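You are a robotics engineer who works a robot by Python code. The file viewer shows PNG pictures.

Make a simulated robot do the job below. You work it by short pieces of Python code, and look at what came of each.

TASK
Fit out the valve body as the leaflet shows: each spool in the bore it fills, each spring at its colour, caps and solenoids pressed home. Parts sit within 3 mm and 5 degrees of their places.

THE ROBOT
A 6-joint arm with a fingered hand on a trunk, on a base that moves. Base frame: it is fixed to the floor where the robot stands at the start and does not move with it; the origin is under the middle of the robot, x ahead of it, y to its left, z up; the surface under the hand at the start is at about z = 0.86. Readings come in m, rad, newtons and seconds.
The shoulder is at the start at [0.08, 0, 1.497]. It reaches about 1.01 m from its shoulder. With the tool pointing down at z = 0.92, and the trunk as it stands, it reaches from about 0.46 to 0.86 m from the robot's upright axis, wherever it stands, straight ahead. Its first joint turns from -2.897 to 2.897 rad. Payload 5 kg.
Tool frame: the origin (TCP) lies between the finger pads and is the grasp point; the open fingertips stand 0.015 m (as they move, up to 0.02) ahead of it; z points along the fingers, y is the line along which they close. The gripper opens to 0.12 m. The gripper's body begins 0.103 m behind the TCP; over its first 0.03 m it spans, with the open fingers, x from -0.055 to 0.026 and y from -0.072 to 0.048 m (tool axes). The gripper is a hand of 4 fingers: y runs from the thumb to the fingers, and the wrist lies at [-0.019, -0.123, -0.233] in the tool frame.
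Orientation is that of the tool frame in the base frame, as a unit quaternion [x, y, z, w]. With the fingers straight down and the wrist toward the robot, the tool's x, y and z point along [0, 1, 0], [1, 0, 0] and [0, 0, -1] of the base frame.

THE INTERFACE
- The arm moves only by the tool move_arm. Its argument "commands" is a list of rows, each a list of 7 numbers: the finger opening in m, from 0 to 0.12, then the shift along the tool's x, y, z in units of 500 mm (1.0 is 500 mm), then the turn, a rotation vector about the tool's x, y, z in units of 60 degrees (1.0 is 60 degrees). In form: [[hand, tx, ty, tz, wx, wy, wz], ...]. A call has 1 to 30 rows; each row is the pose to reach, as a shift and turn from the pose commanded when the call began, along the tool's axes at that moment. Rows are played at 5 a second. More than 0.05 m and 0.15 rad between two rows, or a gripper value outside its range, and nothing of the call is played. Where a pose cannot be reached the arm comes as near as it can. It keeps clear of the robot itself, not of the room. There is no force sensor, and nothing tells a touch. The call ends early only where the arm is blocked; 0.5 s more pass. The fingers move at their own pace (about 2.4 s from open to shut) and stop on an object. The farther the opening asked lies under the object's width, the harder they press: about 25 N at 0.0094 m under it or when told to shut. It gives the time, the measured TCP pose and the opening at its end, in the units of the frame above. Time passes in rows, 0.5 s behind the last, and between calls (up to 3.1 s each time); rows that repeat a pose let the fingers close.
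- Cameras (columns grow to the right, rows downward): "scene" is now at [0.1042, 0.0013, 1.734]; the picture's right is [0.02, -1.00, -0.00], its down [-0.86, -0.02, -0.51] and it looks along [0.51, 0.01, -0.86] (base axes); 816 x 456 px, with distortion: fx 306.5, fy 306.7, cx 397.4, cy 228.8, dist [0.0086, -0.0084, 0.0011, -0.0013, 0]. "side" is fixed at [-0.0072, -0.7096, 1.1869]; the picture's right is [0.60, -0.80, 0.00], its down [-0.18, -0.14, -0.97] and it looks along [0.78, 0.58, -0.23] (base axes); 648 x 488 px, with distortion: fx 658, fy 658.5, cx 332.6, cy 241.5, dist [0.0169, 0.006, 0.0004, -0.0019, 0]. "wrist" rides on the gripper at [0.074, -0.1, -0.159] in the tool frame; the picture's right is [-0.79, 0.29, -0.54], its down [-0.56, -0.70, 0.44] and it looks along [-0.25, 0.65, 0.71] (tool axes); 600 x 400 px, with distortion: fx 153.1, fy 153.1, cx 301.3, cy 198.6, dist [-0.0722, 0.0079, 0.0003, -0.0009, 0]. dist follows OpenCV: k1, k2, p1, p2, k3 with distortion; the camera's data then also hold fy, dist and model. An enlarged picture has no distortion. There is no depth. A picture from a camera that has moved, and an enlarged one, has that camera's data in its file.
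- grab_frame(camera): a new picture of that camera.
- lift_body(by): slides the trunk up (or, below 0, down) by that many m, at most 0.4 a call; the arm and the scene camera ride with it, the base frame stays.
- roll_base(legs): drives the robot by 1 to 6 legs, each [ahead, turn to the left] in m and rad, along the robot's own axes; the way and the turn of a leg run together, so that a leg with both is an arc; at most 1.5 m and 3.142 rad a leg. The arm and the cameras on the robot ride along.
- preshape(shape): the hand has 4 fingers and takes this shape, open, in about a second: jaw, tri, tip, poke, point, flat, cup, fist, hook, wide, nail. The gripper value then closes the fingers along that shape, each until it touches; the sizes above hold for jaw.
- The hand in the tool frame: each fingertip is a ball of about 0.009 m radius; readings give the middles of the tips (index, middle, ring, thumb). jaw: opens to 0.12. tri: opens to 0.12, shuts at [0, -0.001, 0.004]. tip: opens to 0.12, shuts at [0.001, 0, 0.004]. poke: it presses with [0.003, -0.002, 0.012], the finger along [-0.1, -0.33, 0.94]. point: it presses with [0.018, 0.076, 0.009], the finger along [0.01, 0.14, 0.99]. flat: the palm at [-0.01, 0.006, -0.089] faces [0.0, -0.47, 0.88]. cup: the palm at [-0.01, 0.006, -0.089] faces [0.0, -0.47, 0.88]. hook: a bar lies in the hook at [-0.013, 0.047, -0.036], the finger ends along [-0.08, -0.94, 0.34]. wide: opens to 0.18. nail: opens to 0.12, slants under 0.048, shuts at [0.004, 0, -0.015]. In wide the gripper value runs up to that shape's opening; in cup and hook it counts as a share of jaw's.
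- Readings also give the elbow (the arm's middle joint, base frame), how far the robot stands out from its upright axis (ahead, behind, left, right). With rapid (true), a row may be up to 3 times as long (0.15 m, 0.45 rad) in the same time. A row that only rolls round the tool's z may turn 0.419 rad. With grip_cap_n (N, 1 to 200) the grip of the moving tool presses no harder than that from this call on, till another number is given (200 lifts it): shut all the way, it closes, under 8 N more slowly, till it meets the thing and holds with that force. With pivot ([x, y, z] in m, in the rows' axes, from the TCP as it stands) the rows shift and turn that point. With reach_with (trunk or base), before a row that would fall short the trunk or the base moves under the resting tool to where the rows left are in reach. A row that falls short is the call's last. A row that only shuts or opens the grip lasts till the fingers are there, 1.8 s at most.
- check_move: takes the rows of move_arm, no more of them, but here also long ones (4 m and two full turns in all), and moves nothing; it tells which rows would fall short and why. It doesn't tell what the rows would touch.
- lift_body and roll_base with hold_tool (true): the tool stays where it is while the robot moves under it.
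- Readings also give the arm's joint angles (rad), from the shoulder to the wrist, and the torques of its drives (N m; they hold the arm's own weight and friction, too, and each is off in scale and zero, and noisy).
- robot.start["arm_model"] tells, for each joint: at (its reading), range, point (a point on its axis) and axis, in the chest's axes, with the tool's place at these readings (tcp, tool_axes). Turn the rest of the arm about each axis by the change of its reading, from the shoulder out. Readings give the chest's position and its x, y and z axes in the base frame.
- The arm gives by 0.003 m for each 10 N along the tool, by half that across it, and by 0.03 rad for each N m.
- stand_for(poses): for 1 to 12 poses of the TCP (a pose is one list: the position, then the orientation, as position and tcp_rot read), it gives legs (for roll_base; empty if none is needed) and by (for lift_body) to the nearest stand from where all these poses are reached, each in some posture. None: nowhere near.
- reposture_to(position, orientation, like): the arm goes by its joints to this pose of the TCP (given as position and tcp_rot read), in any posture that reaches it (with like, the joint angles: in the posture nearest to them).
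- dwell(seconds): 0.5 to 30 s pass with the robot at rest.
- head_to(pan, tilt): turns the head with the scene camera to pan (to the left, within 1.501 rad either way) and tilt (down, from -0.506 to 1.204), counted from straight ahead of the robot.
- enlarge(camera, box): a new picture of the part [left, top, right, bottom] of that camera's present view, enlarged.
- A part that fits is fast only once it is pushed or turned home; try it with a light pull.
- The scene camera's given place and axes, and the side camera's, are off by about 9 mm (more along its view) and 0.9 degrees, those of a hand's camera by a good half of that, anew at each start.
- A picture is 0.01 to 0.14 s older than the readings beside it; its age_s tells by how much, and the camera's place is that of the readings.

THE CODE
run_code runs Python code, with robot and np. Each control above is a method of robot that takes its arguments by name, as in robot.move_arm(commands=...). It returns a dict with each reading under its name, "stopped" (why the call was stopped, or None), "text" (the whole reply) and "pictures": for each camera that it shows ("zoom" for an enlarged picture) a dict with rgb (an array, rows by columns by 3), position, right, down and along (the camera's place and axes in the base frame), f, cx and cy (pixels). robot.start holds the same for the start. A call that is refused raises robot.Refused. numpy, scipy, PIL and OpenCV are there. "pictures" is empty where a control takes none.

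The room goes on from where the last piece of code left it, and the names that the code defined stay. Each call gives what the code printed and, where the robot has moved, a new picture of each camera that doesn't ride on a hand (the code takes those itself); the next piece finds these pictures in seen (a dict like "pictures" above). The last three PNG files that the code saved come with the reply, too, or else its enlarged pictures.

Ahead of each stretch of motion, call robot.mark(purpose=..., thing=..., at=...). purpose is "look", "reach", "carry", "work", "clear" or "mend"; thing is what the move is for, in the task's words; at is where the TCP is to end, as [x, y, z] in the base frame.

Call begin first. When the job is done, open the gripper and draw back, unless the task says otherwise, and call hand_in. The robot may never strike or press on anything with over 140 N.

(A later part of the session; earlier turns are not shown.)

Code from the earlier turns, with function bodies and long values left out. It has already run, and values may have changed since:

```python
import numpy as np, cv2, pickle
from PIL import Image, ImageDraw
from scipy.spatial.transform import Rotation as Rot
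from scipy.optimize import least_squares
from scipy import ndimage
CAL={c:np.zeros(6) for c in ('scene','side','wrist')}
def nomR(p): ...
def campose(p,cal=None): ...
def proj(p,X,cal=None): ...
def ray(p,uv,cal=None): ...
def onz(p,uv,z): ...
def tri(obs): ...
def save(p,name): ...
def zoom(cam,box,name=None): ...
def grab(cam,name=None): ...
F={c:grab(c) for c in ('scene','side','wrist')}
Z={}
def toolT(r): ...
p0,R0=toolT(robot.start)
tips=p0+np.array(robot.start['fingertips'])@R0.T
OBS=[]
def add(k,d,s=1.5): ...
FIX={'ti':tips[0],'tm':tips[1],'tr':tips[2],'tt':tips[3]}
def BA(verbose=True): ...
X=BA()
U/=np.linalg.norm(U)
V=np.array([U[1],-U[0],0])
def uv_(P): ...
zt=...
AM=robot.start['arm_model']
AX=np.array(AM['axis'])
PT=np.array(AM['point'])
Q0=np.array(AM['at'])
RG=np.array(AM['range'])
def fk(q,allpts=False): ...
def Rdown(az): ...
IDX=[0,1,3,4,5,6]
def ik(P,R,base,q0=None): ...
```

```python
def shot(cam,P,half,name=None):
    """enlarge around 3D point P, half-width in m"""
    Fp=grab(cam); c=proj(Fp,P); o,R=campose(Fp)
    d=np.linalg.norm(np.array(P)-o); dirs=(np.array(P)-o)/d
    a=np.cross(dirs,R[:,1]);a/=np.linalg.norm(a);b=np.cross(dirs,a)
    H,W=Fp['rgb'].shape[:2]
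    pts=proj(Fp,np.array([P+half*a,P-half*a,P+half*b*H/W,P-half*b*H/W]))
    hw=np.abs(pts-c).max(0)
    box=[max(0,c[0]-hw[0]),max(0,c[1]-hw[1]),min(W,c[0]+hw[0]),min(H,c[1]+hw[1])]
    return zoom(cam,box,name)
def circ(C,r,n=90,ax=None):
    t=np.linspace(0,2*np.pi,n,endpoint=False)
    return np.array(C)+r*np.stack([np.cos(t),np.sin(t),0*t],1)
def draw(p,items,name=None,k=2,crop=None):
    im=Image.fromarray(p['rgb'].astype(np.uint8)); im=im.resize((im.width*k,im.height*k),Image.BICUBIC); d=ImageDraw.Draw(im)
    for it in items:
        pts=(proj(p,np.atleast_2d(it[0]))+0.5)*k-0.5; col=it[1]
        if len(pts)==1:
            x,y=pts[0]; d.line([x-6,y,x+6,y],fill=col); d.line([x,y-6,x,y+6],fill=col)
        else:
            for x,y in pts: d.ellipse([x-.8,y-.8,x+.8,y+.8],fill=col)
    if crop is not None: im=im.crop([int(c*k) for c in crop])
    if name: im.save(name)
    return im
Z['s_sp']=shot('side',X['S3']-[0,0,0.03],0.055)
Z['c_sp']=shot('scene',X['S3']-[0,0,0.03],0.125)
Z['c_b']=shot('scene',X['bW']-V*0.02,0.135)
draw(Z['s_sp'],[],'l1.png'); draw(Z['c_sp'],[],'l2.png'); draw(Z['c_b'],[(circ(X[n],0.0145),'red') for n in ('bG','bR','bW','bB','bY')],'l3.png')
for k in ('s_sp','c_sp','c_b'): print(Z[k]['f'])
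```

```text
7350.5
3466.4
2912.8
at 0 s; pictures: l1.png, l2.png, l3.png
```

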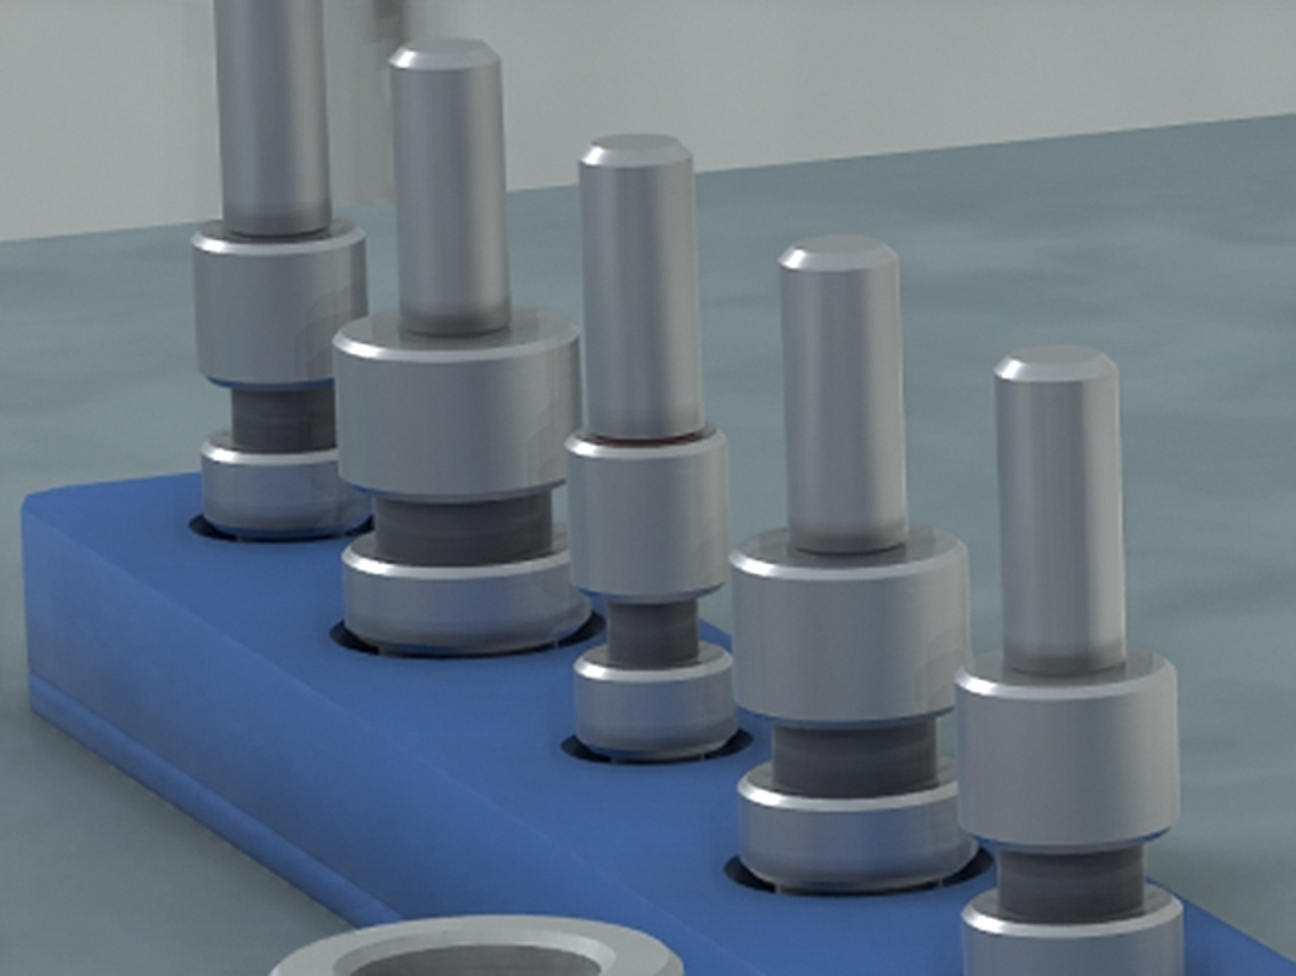

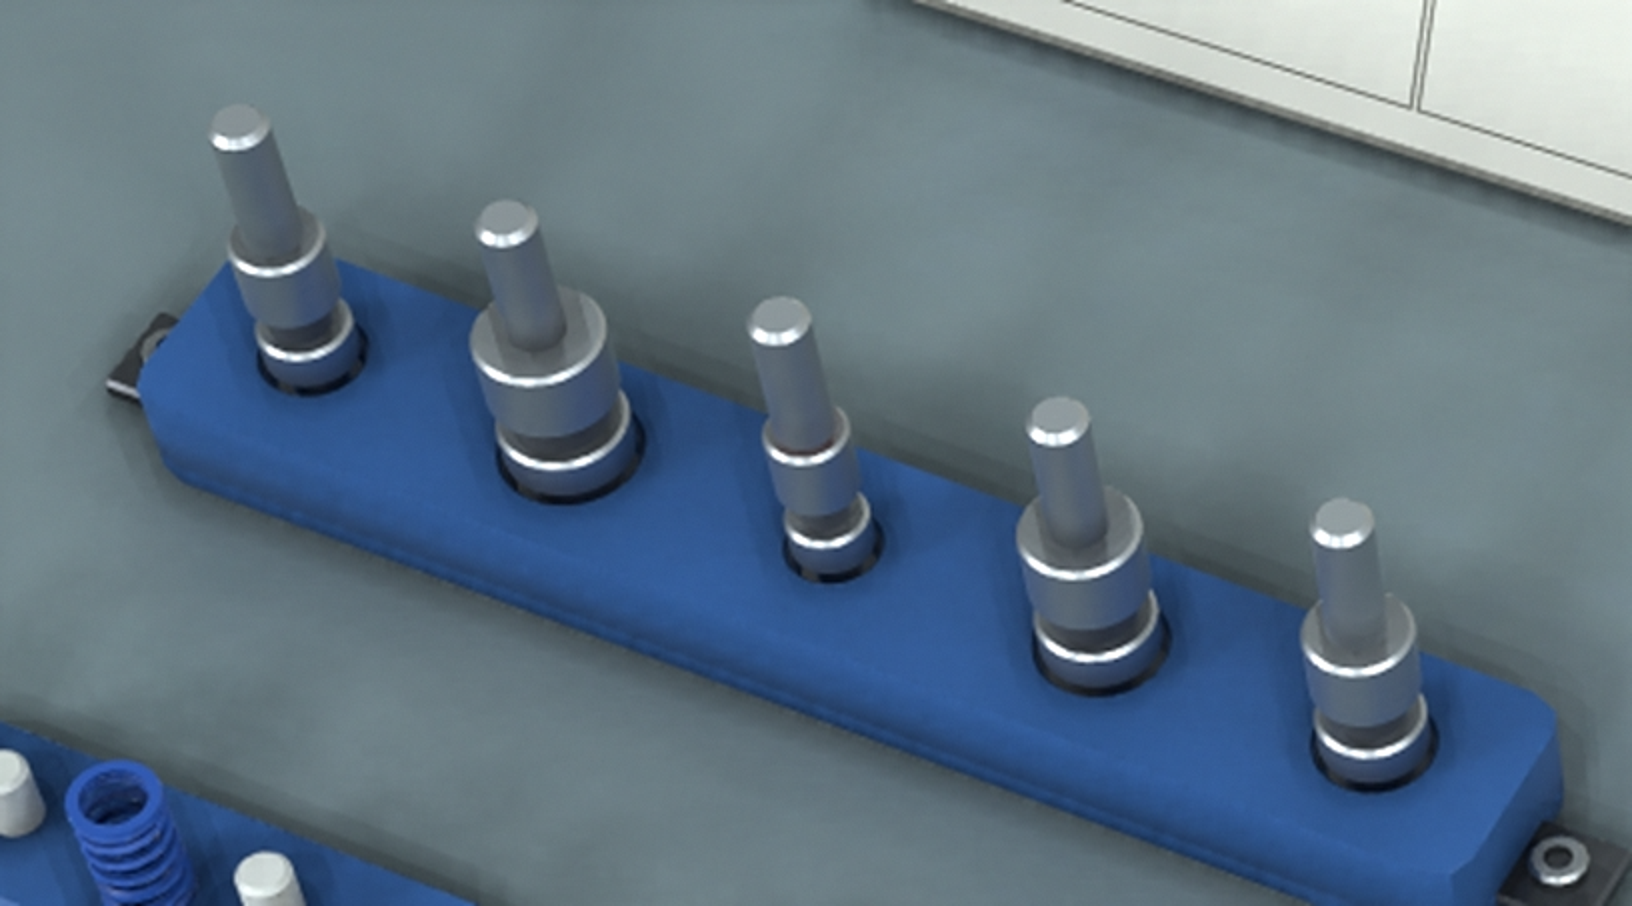

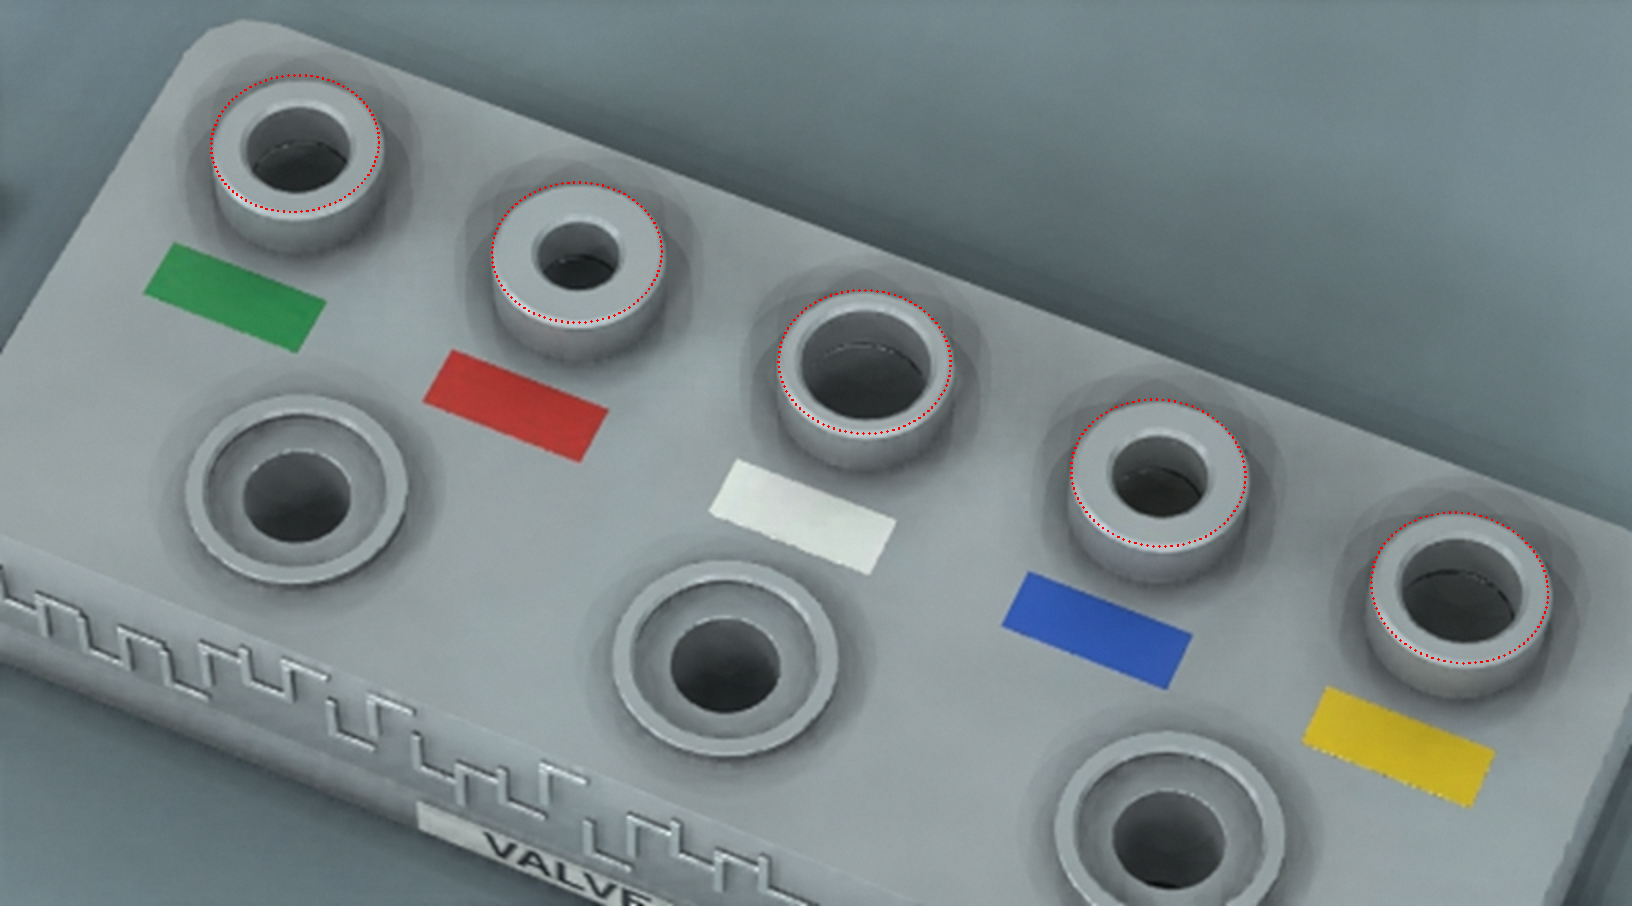

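```python
def P_(u,v,z): return U*u+V*v+np.array([0,0,z])
AZ=np.degrees(np.arctan2(V[1],V[0]))
T={'S1':0.93,'S5':0.93,'gG':0.885,'gR':0.885,'C5':0.89,'bG':0.94,'bY':0.94,'P1':0.92,'P3':0.92,'C2':0.89,'C4':0.89,'O1':0.87,'O3':0.87,'N1':0.915,'N3':0.915}
def stand(u,v,hrel,zc):
    P=P_(u,v,0); return (P[0],P[1],np.radians(AZ+hrel),zc)
def report(base,yaws={}):
    for n,z in T.items():
        out=[]
        for dz in (0,0.08):
            P=np.r_[X[n][:2],z+dz]; q,e=ik(P,Rdown(AZ+yaws.get(n,0)),base); out.append((q,e))
        q,e=out[0]; _,_,pts=fk(q,True)
        print(n,np.round(q[IDX],2),round(e,4),'|',np.round(out[1][0][IDX],2),round(out[1][1],4),'elbow z',round(pts[3][2]+base[3],3))
report(stand(0.15,0.085,0,1.42))
```

```text
S1 [-0.88  0.69  1.09 -0.49 -1.36  0.88] 0.0 | [-0.88  0.74  1.24 -0.48 -1.53  0.79] 0.0 elbow z 1.131
S5 [-0.62  0.34  1.69 -0.36 -1.48  0.55] 0.0 | [-0.62  0.42  1.81 -0.36 -1.68  0.48] 0.0 elbow z 1.049
gG [-1.02  0.55  1.2  -0.55 -1.4   1.02] 0.0 | [-1.02  0.59  1.37 -0.54 -1.58  0.91] 0.0 elbow z 1.094
gR [-0.8   0.15  1.82 -0.45 -1.49  0.72] 0.0 | [-0.8   0.22  1.97 -0.45 -1.69  0.62] 0.0 elbow z 1.023
C5 [-1.09  0.28  1.64 -0.56 -1.59  0.98] 0.0 | [-1.09  0.35  1.79 -0.58 -1.77  0.86] 0.0 elbow z 1.04
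bG [-0.52  0.05  2.11 -0.3  -1.58  0.43] 0.0 | [-0.52  0.17  2.24 -0.31 -1.82  0.35] 0.0 elbow z 1.016
bY [ 0.11 -0.05  2.23  0.06 -1.53 -0.09] 0.0 | [ 0.11  0.08  2.37  0.07 -1.8  -0.07] 0.0 elbow z 1.011
P1 [-0.53 -0.12  2.24 -0.31 -1.54  0.45] 0.0 | [-0.53 -0.    2.39 -0.32 -1.8   0.37] 0.0 elbow z 1.011
P3 [ 0.02 -0.23  2.33  0.01 -1.45 -0.02] 0.0 | [ 0.02 -0.1   2.49  0.01 -1.74 -0.02] 0.0 elbow z 1.015
C2 [ 0.29  0.91  0.54  0.23 -0.84 -0.39] 0.0 | [ 0.29  0.87  0.86  0.19 -1.11 -0.32] 0.0 elbow z 1.201
C4 [ 0.56  0.83  0.71  0.39 -1.   -0.68] 0.0 | [ 0.56  0.82  0.96  0.34 -1.23 -0.58] 0.0 elbow z 1.174
O1 [ 0.    0.71  0.87  0.   -0.94 -0.  ] 0.0 | [ 0.    0.72  1.1   0.   -1.17 -0.  ] 0.0 elbow z 1.138
O3 [ 0.74  0.5   1.24  0.44 -1.27 -0.77] 0.0 | [ 0.74  0.54  1.42  0.42 -1.46 -0.68] 0.0 elbow z 1.082
N1 [ 0.61 -0.21  2.3   0.35 -1.54 -0.52] 0.0 | [ 0.61 -0.09  2.46  0.36 -1.8  -0.42] 0.0 elbow z 1.014
N3 [ 0.9  -0.    2.09  0.49 -1.64 -0.75] 0.0 | [ 0.9   0.11  2.23  0.51 -1.86 -0.63] 0.0 elbow z 1.013
at 0 s; pictures: none, as the robot has not moved
```

```python
def row(p0,R0,p,R,w):
    return [float(w)]+list(R0.T@(np.array(p)-p0)/0.5)+list(Rot.from_matrix(R0.T@R).as_rotvec()/np.radians(60))
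def emu(base,P,R):
    Rb=Rot.from_euler('z',base[2]).as_matrix()
    return Rb.T@(np.array(P)-[base[0],base[1],base[3]])+[0,0,1.4968],Rb.T@R
base=stand(0.15,0.085,0,1.42)
for n,z in T.items():
    rows=[]
    for dz in (0.1,0):
        P,R=emu(base,np.r_[X[n][:2],z+dz],Rdown(AZ)); rows.append(row(p0,R0,P,R,0.05))
    r=robot.check_move(commands=rows); print(n,r['text'][:400])
poses=[list(np.r_[X[n][:2],T[n]])+list(Rot.from_matrix(Rdown(AZ)).as_quat()) for n in ['S1','gG','C5','bG','bY','P1','P3','C2','C4','O1','N1','N3']]
print(robot.stand_for(poses=poses))
```

```text
S1 every row is in reach
fingertips at the last pose, as now bent (base frame): [[0.673, 0.511, 1.003], [0.674, 0.489, 1.002], [0.674, 0.467, 1.007], [0.536, 0.503, 1.005]]
S5 every row is in reach
fingertips at the last pose, as now bent (base frame): [[0.673, 0.312, 1.003], [0.674, 0.29, 1.002], [0.674, 0.268, 1.007], [0.536, 0.304, 1.005]]
gG every row is in reach
fingertips at the last pose, as now bent (base frame): [[0.579, 0.528, 0.958], [0.58, 0.506, 0.957], [0.58, 0.484, 0.962], [0.442, 0.52, 0.96]]
gR every row is in reach
fingertips at the last pose, as now bent (base frame): [[0.57, 0.331, 0.958], [0.571, 0.309, 0.957], [0.571, 0.287, 0.962], [0.433, 0.323, 0.96]]
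C5 every row is in reach
fingertips at the last pose, as now bent (base frame): [[0.495, 0.455, 0.963], [0.496, 0.433, 0.962], [0.496, 0.411, 0.967], [0.358, 0.447, 0.965]]
bG every row is in reach
fingertips at the last pose, as now bent (base frame): [[0.587, 0.207, 1.013], [0.588, 0.185, 1.012], [0.588, 0.163, 1.017], [0.45, 0.199, 1.015]]
bY every row is in reach
fingertips at the last pose, as now bent (base frame): [[0.587, -0.007, 1.013], [0.588, -0.029, 1.012], [0.588, -0.051, 1.017], [0.45, -0.015, 1.015]]
P1 every row is in reach
fingertips at the last pose, as now bent (base frame): [[0.529, 0.178, 0.993], [0.53, 0.156, 0.992], [0.53, 0.134, 0.997], [0.392, 0.17, 0.995]]
P3 every row is in reach
fingertips at the last pose, as now bent (base frame): [[0.529, 0.021, 0.993], [0.53, -0.001, 0.992], [0.53, -0.023, 0.997], [0.392, 0.013, 0.995]]
C2 every row is in reach
fingertips at the last pose, as now bent (base frame): [[0.921, -0.168, 0.963], [0.922, -0.19, 0.962], [0.922, -0.212, 0.967], [0.784, -0.176, 0.965]]
C4 every row is in reach
fingertips at the last pose, as now bent (base frame): [[0.836, -0.324, 0.963], [0.837, -0.346, 0.962], [0.837, -0.368, 0.967], [0.699, -0.332, 0.965]]
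O1 every row is in reach
fingertips at the last pose, as now bent (base frame): [[0.907, 0.024, 0.943], [0.908, 0.002, 0.942], [0.908, -0.02, 0.947], [0.77, 0.016, 0.945]]
O3 every row is in reach
fingertips at the last pose, as now bent (base frame): [[0.694, -0.359, 0.943], [0.695, -0.381, 0.942], [0.695, -0.403, 0.947], [0.557, -0.367, 0.945]]
N1 every row is in reach
fingertips at the last pose, as now bent (base frame): [[0.49, -0.127, 0.988], [0.491, -0.149, 0.987], [0.491, -0.171, 0.992], [0.353, -0.135, 0.99]]
N3 every row is in reach
fingertips at the last pose, as now bent (base frame): [[0.49, -0.249, 0.988], [0.491, -0.271, 0.987], [0.491, -0.293, 0.992], [0.353, -0.257, 0.99]]
{'stopped': None, 'text': 'legs: [[0.0, 0.166], [0.4562, 0.0], [0.0, -0.428]]\nby: 0.0', 'legs': [[0.0, 0.166], [0.4562, 0.0], [0.0, -0.428]], 'by': 0.0, 'pictures': {}}
at 0 s; pictures: scene, side
```

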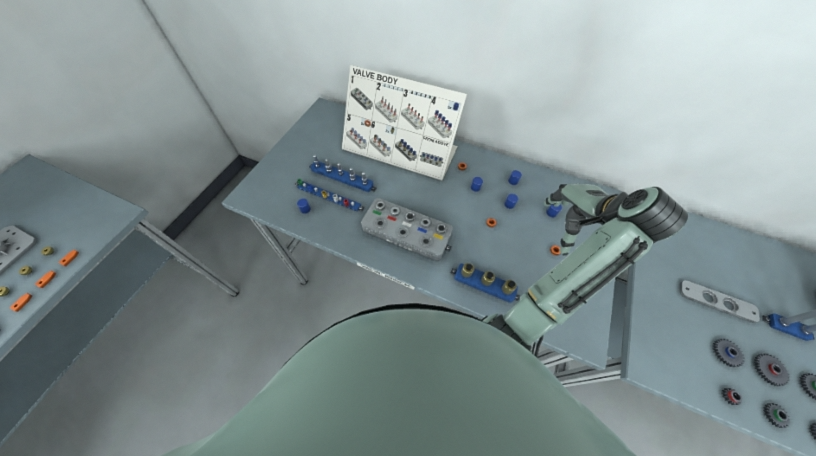

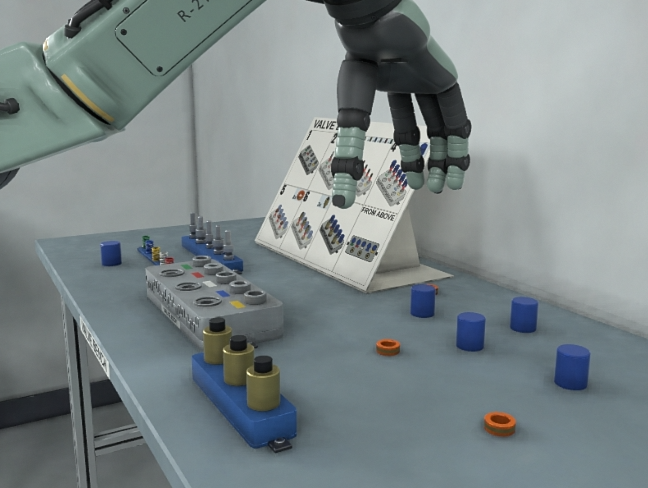

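```python
robot.mark(purpose='reach',thing='spool',at=[float(X['S5'][0]),float(X['S5'][1]),0.93])
r=robot.roll_base(legs=[[0,0.55],[0.154,0],[0,-0.66]]); print(r['text'])
r=robot.lift_body(by=-0.075); print(r['text'])
r=robot.preshape(shape='tip'); print(r['text'])
LAST=r
```

```text
time: 5.3
position: [0.6029, -0.3548, 1.0998]
tcp_rot: [0.748, 0.663, -0.001, 0.0]
width: 0.1198
shape: jaw
fingertips: [[0.0077, 0.0678, 0.0043], [-0.0145, 0.0685, 0.0043], [-0.0356, 0.0694, -0.0007], [0.0007, -0.0695, 0.0017]]
joint angles: [0.895, 0.459, 0.0, 1.789, 0.501, -1.778, -0.67]
joint torques: [-0.11, 15.66, -0.07, 5.84, 1.01, 1.37, -0.06]
elbow: [0.3264, -0.1139, 1.1507]
trunk travel left (down, up): [-0.776, 0.064]
robot x, y, heading: [0.131, 0.0808, -0.12]
stands out: [0.611, 0.296, 0.338, 0.447]
chest position: [0.1342, 0.0791, 1.4964]
chest axes: [[0.9927, -0.1203, -0.0003], [0.1203, 0.9927, -0.0002], [0.0003, 0.0001, 1.0]]
head pan, tilt: [0.021, 1.035]
time: 6.8
position: [0.6028, -0.3537, 1.0235]
tcp_rot: [0.748, 0.664, 0.0, 0.0]
width: 0.1198
shape: jaw
fingertips: [[0.0077, 0.0678, 0.0043], [-0.0145, 0.0685, 0.0043], [-0.0356, 0.0694, -0.0007], [0.0007, -0.0695, 0.0017]]
joint angles: [0.895, 0.456, 0.0, 1.785, 0.499, -1.773, -0.674]
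joint torques: [0.7, 16.31, -0.08, 5.59, 1.17, 1.3, -0.04]
elbow: [0.3252, -0.1115, 1.0759]
trunk travel left (down, up): [-0.701, 0.139]
robot x, y, heading: [0.131, 0.0808, -0.118]
stands out: [0.61, 0.296, 0.338, 0.448]
chest position: [0.1324, 0.0789, 1.4248]
chest axes: [[0.9929, -0.1192, 0.0002], [0.1192, 0.9929, 0.0], [-0.0002, 0.0001, 1.0]]
head pan, tilt: [0.021, 1.035]
time: 7.7
position: [0.6033, -0.3556, 1.0231]
tcp_rot: [0.748, 0.664, 0.001, 0.0]
width: 0.1158
shape: tip
fingertips: [[0.0005, 0.0647, 0.0063], [-0.0117, -0.0034, -0.0497], [-0.0329, -0.0076, -0.063], [-0.0001, -0.0697, 0.0017]]
joint angles: [0.897, 0.456, 0.0, 1.785, 0.501, -1.773, -0.675]
joint torques: [-0.02, 15.57, -0.07, 5.45, 1.08, 1.37, -0.02]
elbow: [0.3236, -0.1132, 1.0763]
trunk travel left (down, up): [-0.701, 0.139]
robot x, y, heading: [0.131, 0.0808, -0.12]
stands out: [0.594, 0.296, 0.338, 0.449]
chest position: [0.1326, 0.0785, 1.4247]
chest axes: [[0.9929, -0.1193, 0.0], [0.1193, 0.9929, 0.0002], [0.0, -0.0002, 1.0]]
head pan, tilt: [0.021, 1.035]
at 8 s; pictures: scene, side
```

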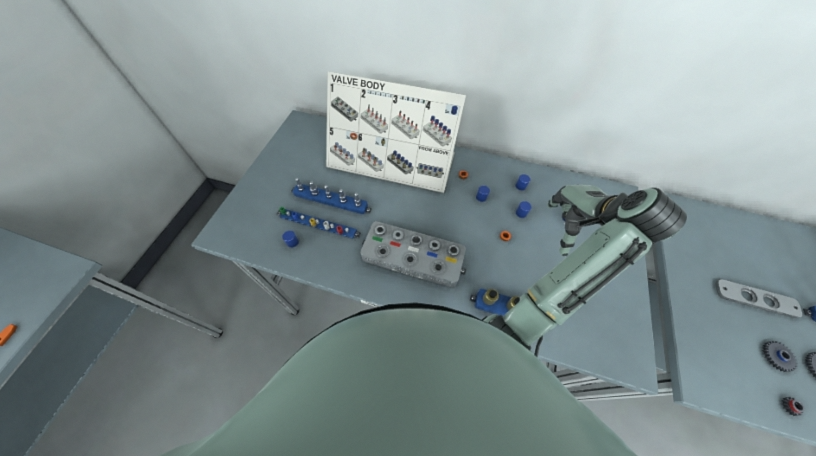

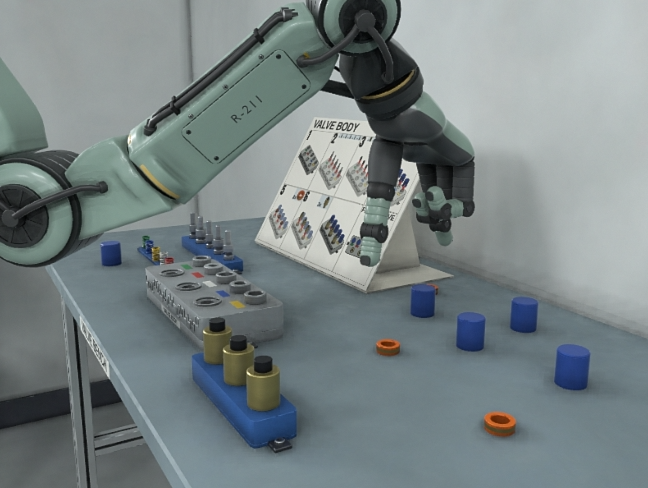

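```python
print(LAST['position'],LAST['tcp_rot'])
# pictures from this stand before the arm moves
G1={c:grab(c) for c in ('scene','wrist')}
G1['cb']=shot('scene',X['bW']-V*0.02,0.15); G1['cr']=shot('scene',(X['S3']+X['gY'])/2,0.17); G1['cc']=shot('scene',X['C1'],0.2)
G1['wb']=shot('wrist',X['bW']-V*0.02,0.12); G1['wc']=shot('wrist',X['C3'],0.16); G1['ws']=shot('wrist',X['N2'],0.09)
G1['r']=LAST
CMD=dict(p=np.array([0.603,-0.3547,1.0233]),R=Rdown(np.degrees(-0.1195)),w=0.12)
LOG=[]
def path(wps,vmax=0.042,blend=0.0):
    """wps: list of (P,R,w,step) ; returns list of poses"""
    out=[];p,R,w=CMD['p'],CMD['R'],CMD['w']
    for P,Rn,wn,st in wps:
        P=np.array(P,float); Rn=R if Rn is None else Rn; wn=w if wn is None else wn
        rv=Rot.from_matrix(R.T@Rn).as_rotvec()
        n=int(max(1,np.ceil(np.linalg.norm(P-p)/st-1e-6),np.ceil(np.linalg.norm(rv)/0.13)))
        for i in range(1,n+1):
            s=i/n; out.append((p+(P-p)*s,R@Rot.from_rotvec(rv*s).as_matrix(),w+(wn-w)*s))
        p,R,w=P,Rn,wn
    return out
def play(poses,quiet=False,**kw):
    global LAST
    for i in range(0,len(poses),30):
        ch=poses[i:i+30]
        rows=[row(CMD['p'],CMD['R'],P,R,w) for P,R,w in ch]
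        r=robot.move_arm(commands=rows,**kw); LAST=r
        CMD.update(p=ch[-1][0].copy(),R=ch[-1][1].copy(),w=ch[-1][2])
        pm,Rm=toolT(r); e=pm-CMD['p']; er=Rot.from_matrix(Rm@CMD['R'].T).as_rotvec()
        LOG.append((CMD['p'].copy(),CMD['R'].copy(),r['position'],r['tcp_rot'],r['width'],r['joint angles'],r['joint torques']))
        if not quiet or r['stopped']: print('t',r['time'],'cmd uvz',uv_(CMD['p']),'err uvz mm',np.round(uv_(e)*1000,1),'rot',np.round(uv_(er),3),'w',r['width'],'stopped',r['stopped'])
        if r['stopped']: print(r['text']); raise RuntimeError('stopped')
    return r
def go(wps,**kw): return play(path(wps),**kw)
def arc(P,Rn=None,wn=None,via=(),vmax=0.044,v0=0.018,v1=0.012):
    """smooth path from the commanded pose by corner points via to P, eased at both ends"""
    p,R,w=CMD['p'],CMD['R'],CMD['w']; Rn=R if Rn is None else Rn; wn=w if wn is None else wn
    K=[p]+[np.array(v,float) for v in via]+[np.array(P,float)]
    pts=[K[0]]
    for a,b,c in zip(K,K[1:],K[2:]):
        la,lc=np.linalg.norm(a-b),np.linalg.norm(c-b); d=0.03
        s=b+(a-b)*min(d/la,0.5); e=b+(c-b)*min(d/lc,0.5)
        pts+=[(1-t)**2*s+2*t*(1-t)*b+t*t*e for t in np.linspace(0,1,12)]
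    pts=np.array(pts+[K[-1]]); S=np.r_[0,np.cumsum(np.linalg.norm(np.diff(pts,axis=0),axis=1))]; L=S[-1]
    rv=Rot.from_matrix(R.T@Rn).as_rotvec(); ang=np.linalg.norm(rv)
    if ang>1e-3: vmax=min(vmax,0.09*L/ang)
    g=np.linspace(0,L,400); v=np.minimum(vmax,np.minimum(np.sqrt(v0**2+0.024*g),np.sqrt(v1**2+0.02*(L-g))))
    t=np.r_[0,np.cumsum(np.diff(g)/v[1:])]; n=int(np.ceil(t[-1])); out=[]
    for i in range(1,n+1):
        s=np.interp(t[-1]*i/n,t,g); f=s/L; f=f*f*(3-2*f)
        out.append((np.array([np.interp(s,S,pts[:,k]) for k in range(3)]),R@Rot.from_rotvec(rv*f).as_matrix(),w+(wn-w)*min(1,1.5*s/L)))
    return out
RV=Rdown(AZ)
def mark(p,t,at): robot.mark(purpose=p,thing=t,at=[float(a) for a in at])
hov=np.r_[X['S5'][:2],0.962]
mark('reach','spool',np.r_[X['S5'][:2],0.93])
r=play(arc(hov,RV,0.032,via=[hov+[0,0,0.04]])); print(r['text'])
a=shot('side',hov-[0,0,0.02],0.06,'l1.png'); b=shot('wrist',hov-[0,0,0.02],0.07,'l2.png'); c=shot('scene',hov-[0,0,0.02],0.09,'l3.png')
```

```text
[0.6033, -0.3556, 1.0231] [0.748, 0.664, 0.001, 0.0]
t 11.2 cmd uvz [0.4555 0.6898 0.962 ] err uvz mm [1.  1.3 0.1] rot [ 0.002  0.001 -0.002] w 0.0328 stopped None
time: 11.2
position: [0.8149, 0.1482, 0.9621]
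tcp_rot: [0.835, 0.55, 0.0, -0.001]
width: 0.0328
shape: tip
fingertips: [[0.0009, 0.0246, 0.0045], [-0.011, -0.0045, -0.055], [-0.0319, -0.008, -0.0657], [-0.0002, -0.0269, 0.0031]]
joint angles: [-0.34, 0.363, 0.0, 1.737, -0.358, -1.553, 0.531]
joint torques: [0.35, 14.87, -0.17, 6.45, -0.47, 1.75, -0.01]
elbow: [0.3898, 0.1089, 1.0547]
joints allow a turn about the tool's z of: [1.047, -2.967]
trunk travel left (down, up): [-0.701, 0.139]
robot x, y, heading: [0.131, 0.0808, -0.118]
stands out: [0.727, 0.296, 0.338, 0.338]
chest position: [0.1327, 0.079, 1.4247]
chest axes: [[0.9929, -0.1193, 0.0], [0.1193, 0.9929, -0.0001], [0.0, 0.0001, 1.0]]
head pan, tilt: [0.021, 1.035]
at 11 s; pictures: scene, side, l1.png, l2.png, l3.png
```

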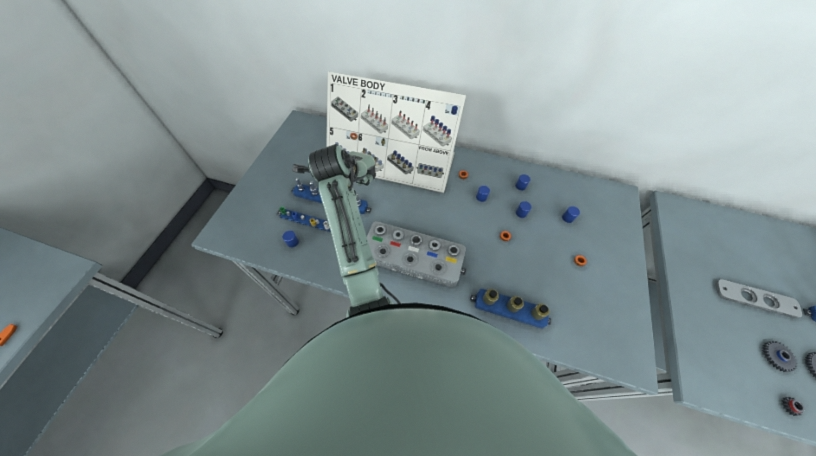

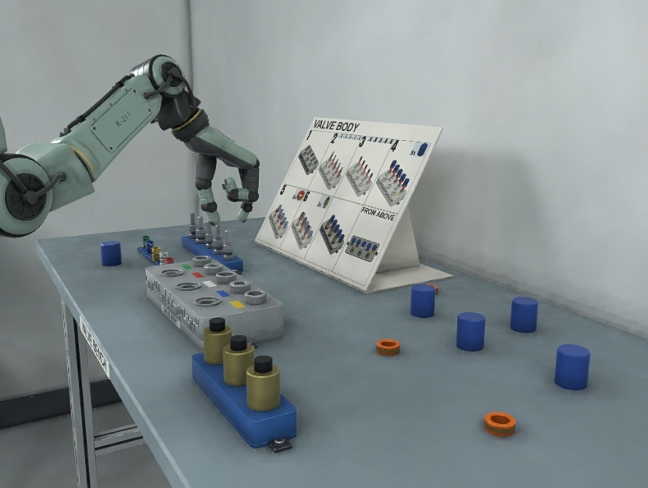

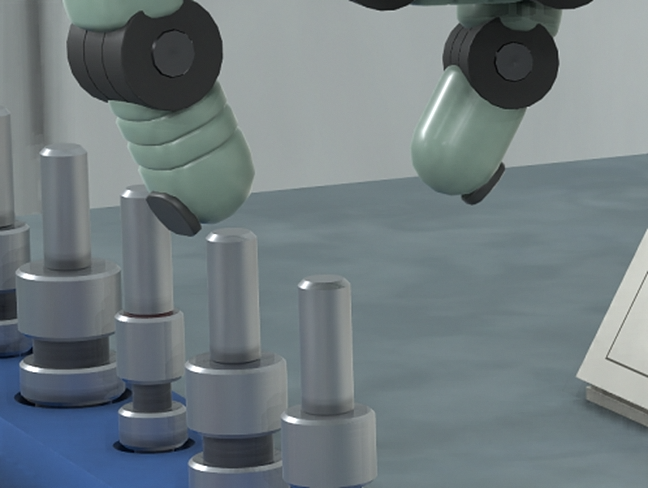

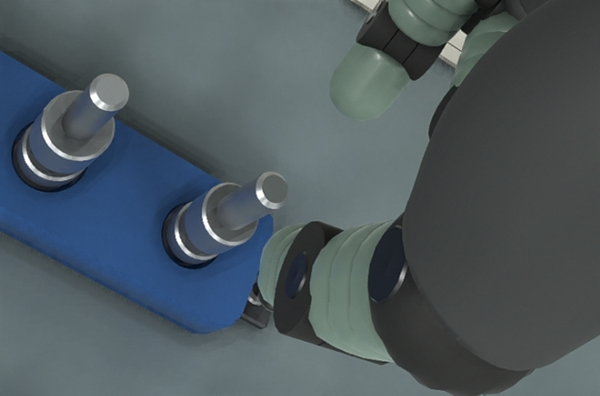

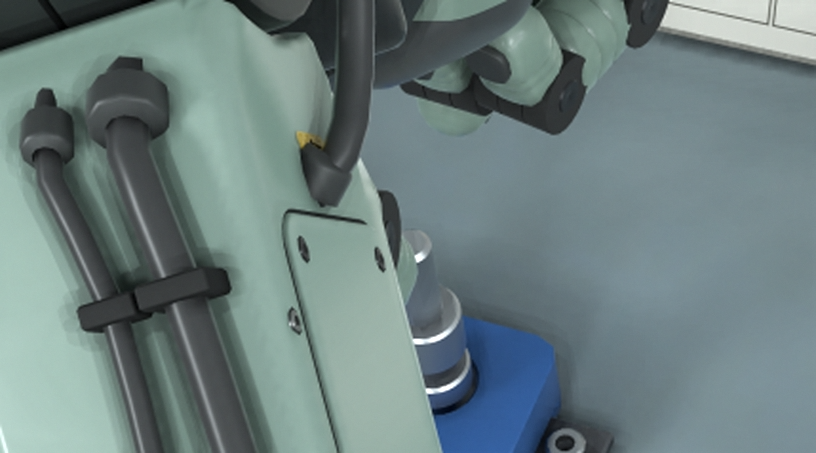

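```python
def tipsW(r): 
    p,R=toolT(r); return p+np.array(r['fingertips'])@R.T
def sph(p,C,rad,n=60):
    o,_=campose(p); d=C-o; L=np.linalg.norm(d); d/=L; a=np.cross(d,[0,0,1.]);a/=np.linalg.norm(a);b=np.cross(d,a)
    t=np.linspace(0,2*np.pi,n,endpoint=False); return C-d*rad*rad/L+rad*np.sqrt(1-(rad/L)**2)*(np.outer(np.cos(t),a)+np.outer(np.sin(t),b))
G2=dict(r=LAST,s=a,w=b)
G2['wsp']=shot('wrist',X['S3'],0.12); G2['wg']=shot('wrist',X['gY'],0.13); G2['wb']=shot('wrist',X['bR']-V*0.02,0.12); G2['wf']=grab('wrist','l3.png')
tp=tipsW(LAST)
for p,nm in ((a,'l1.png'),(b,'l2.png')):
    draw(p,[(sph(p,tp[0],0.009),'red'),(sph(p,tp[3],0.010),'red'),(circ(X['S5'],0.004,30),'yellow'),(circ(X['S4'],0.004,30),'yellow')],nm)
save(G2['wf'],'l3.png')
```

```text
at 11 s; pictures: l1.png, l2.png, l3.png
```

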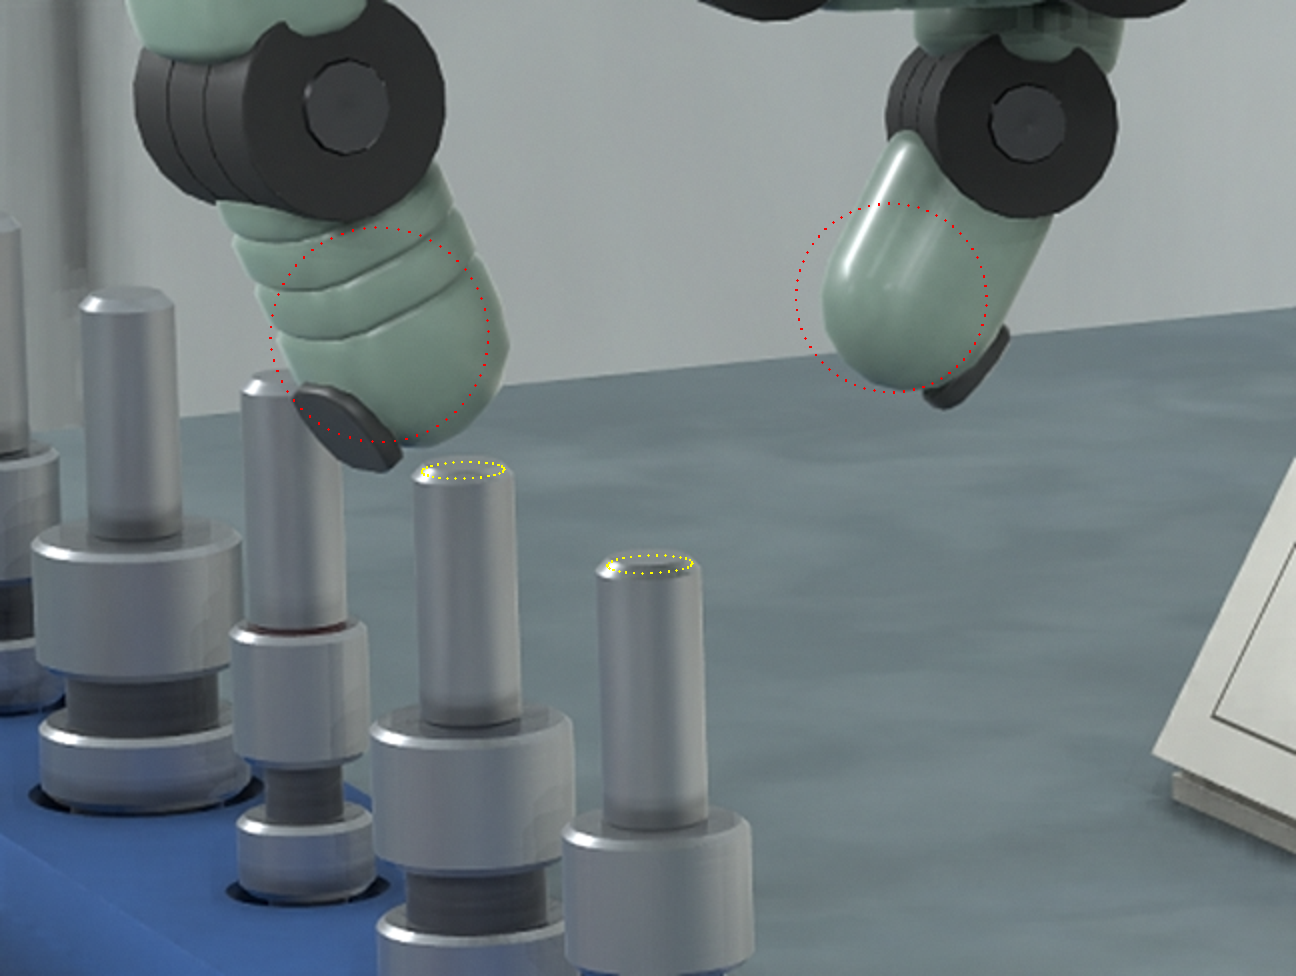

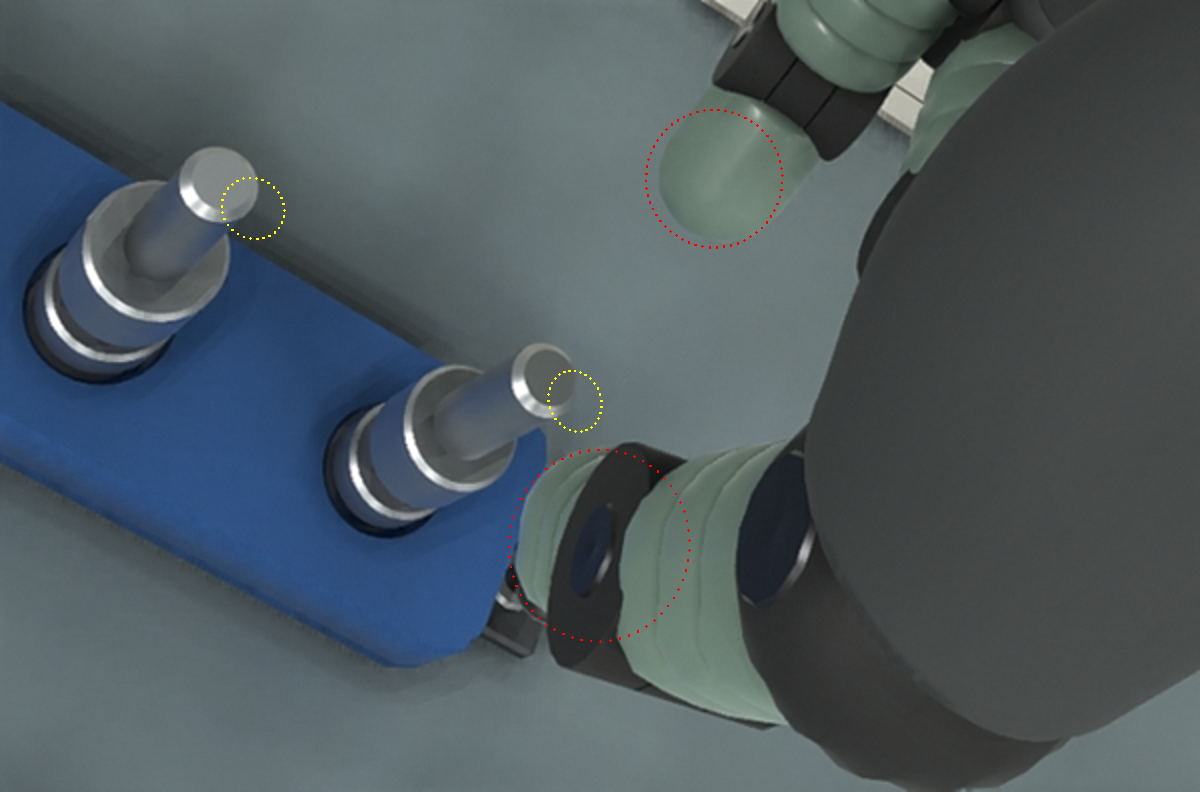

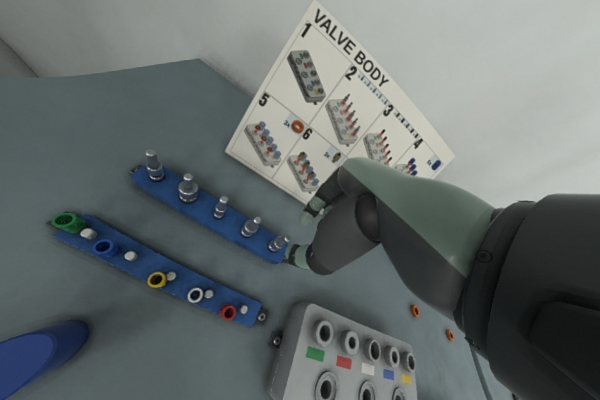

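```python
BD=dict(bG=18,bR=14,bW=22,bB=16,bY=20)
def prof(n):
    k=n[0]
    if k=='S': return [(0,0.004),(-0.001,0.005)]
    if k=='b': return [(-0.001,BD[n]/2000+0.0001),(0,BD[n]/2000+0.0011),(-0.0004,0.0146)]
    if k=='P': return [(0,0.0152),(0,0.0183)]
    if k=='g': return [(0,0.0058),(0,0.008)]
    if k=='C': return [(-0.0005,0.0177)]
    if k=='O': return [(0,0.0093),(0,0.0142)]
    if k=='N': return [(0,0.0085)]
def grads(p):
    if 'gx' not in p:
        im=np.log(p['rgb'].astype(np.float32)+20)
        p['gx']=ndimage.gaussian_filter(im,(1,1,0),order=(0,1,0)); p['gy']=ndimage.gaussian_filter(im,(1,1,0),order=(1,0,0))
    return p['gx'],p['gy']
def score(p,pts,nrm,sh):
    gx,gy=grads(p); q=(pts[None]+sh[:,None]).astype(np.float32)
    a=cv2.remap(gx,q[...,0],q[...,1],cv2.INTER_LINEAR); b=cv2.remap(gy,q[...,0],q[...,1],cv2.INTER_LINEAR)
    g=np.linalg.norm(a*nrm[None,:,0,None]+b*nrm[None,:,1,None],axis=2); t=np.linalg.norm(a*nrm[None,:,1,None]-b*nrm[None,:,0,None],axis=2)
    return (np.sqrt(g)-0.7*np.sqrt(t)).mean(1)
def fitc(p,C,pr,win=0.007):
    P=[];N=[]
    for dz,r in pr:
        q=proj(p,circ(C+[0,0,dz],r,64)); t=np.roll(q,-1,0)-np.roll(q,1,0); t/=np.linalg.norm(t,axis=1)[:,None]
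        P.append(q);N.append(np.stack([t[:,1],-t[:,0]],1))
    P=np.vstack(P);N=np.vstack(N); c=proj(p,C); sc=np.linalg.norm(proj(p,C+[0.001,0,0])-c)*0+max(np.linalg.norm(proj(p,C+d)-c) for d in np.eye(3)*0.001)
    W=int(min(60,win*1000*sc))+1; g=np.arange(-W,W+1.); sh=np.stack(np.meshgrid(g,g),-1).reshape(-1,2)
    s=score(p,P,N,sh); b=sh[s.argmax()]
    g=np.arange(-1,1.01,0.125); sh=b+np.stack(np.meshgrid(g,g),-1).reshape(-1,2); s=score(p,P,N,sh)
    return c+sh[s.argmax()],s.max(),sc
def fitl(p,C,n):
    c=proj(p,C); im=p['rgb'].astype(float); H,W=im.shape[:2]
    q=proj(p,np.array([C+U*a*0.022+V*b*0.013 for a,b in((1,1),(1,-1),(-1,-1),(-1,1))]))
    m=cv2.fillPoly(np.zeros((H,W),np.uint8),[q.round().astype(np.int32)],1)>0
    R_,G_,B_=im[...,0],im[...,1],im[...,2]
    f={'lG':G_-(R_+B_)/2,'lR':R_-(G_+B_)/2,'lB':B_-(R_+G_)/2,'lY':(R_+G_)/2-B_,'lW':(R_+G_+B_)/3}[n]
    v=f[m]; lo,hi=np.percentile(v,35),np.percentile(v,90); lab,k=ndimage.label((f>(lo+hi)/2)&m)
    i=np.argmax(np.bincount(lab.ravel())[1:])+1; mm=ndimage.binary_dilation(lab==i,iterations=2); w=np.clip((f-lo)/(hi-lo),0,1)*mm
    yy,xx=np.mgrid[:H,:W]; xx=xx[mm];yy=yy[mm];w=w[mm]
    # centroid on the label's plane (perspective-correct)
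    o,R=campose(p); d=np.stack([(xx-p['cx'])/p['f'],(yy-p['cy'])/p['f'],np.ones(len(xx))],1)@R.T
    t=(C[2]-o[2])/d[:,2]; Pw=o+d*t[:,None]; w=w*t**3; Pc=(Pw*w[:,None]).sum(0)/w.sum()
    return proj(p,Pc),1,max(np.linalg.norm(proj(p,C+d)-c) for d in np.eye(3)*0.001)
def auto(p,names,win=0.007):
    out={};items=[]
    for n in names:
        c=proj(p,X[n]); H,W=p['rgb'].shape[:2]
        if not(15<c[0]<W-15 and 15<c[1]<H-15): continue
        uv,s,sc=fitl(p,X[n],n) if n[0]=='l' else fitc(p,X[n],prof(n),win)
        out[n]=(uv,sc); C=onz(p,uv,X[n][2])
        items+= [(C,'red')] if n[0]=='l' else [(circ(C+[0,0,dz],r,24),'red') for dz,r in prof(n)]
    return out,items
def sheet(ims,name,cols=2,w=800):
    ims=[im.resize((w,int(im.height*w/im.width)),Image.LANCZOS) for im in ims]; h=max(i.height for i in ims); rows=(len(ims)+cols-1)//cols
    S=Image.new('RGB',(w*cols,h*rows))
    for i,im in enumerate(ims): S.paste(im,((i%cols)*w,(i//cols)*h))
    S.save(name)
NB=list(BD)+['P1','P2','P3','lG','lR','lW','lB','lY']; NS=['S1','S2','S3','S4','S5']; NG=['gG','gB','gY','gW','gR']; NC=['C1','C2','C3','C4','O1','O2','O3']; NN=['N1','N2','N3']
jobs=[('g1',G1['cb'],NB),('g1',G1['cr'],NS+NG+['C5']),('g1',G1['cc'],['C1','C2','C3','O1','O2']),('g1',G1['wb'],NB),('g1',G1['wc'],NC),('g1',G1['ws'],NN),('g2',G2['wsp'],NS),('g2',G2['wg'],NG),('g2',G2['wb'],NB)]
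AUT=[];ims=[]
for st,p,names in jobs:
    o,it=auto(p,names,0.009); AUT.append((st,p,o)); ims.append(draw(p,it,k=1))
sheet(ims[:4],'l1.png'); sheet(ims[4:],'l2.png',cols=3,w=600)
```

```text
at 11 s; pictures: l1.png, l2.png
```

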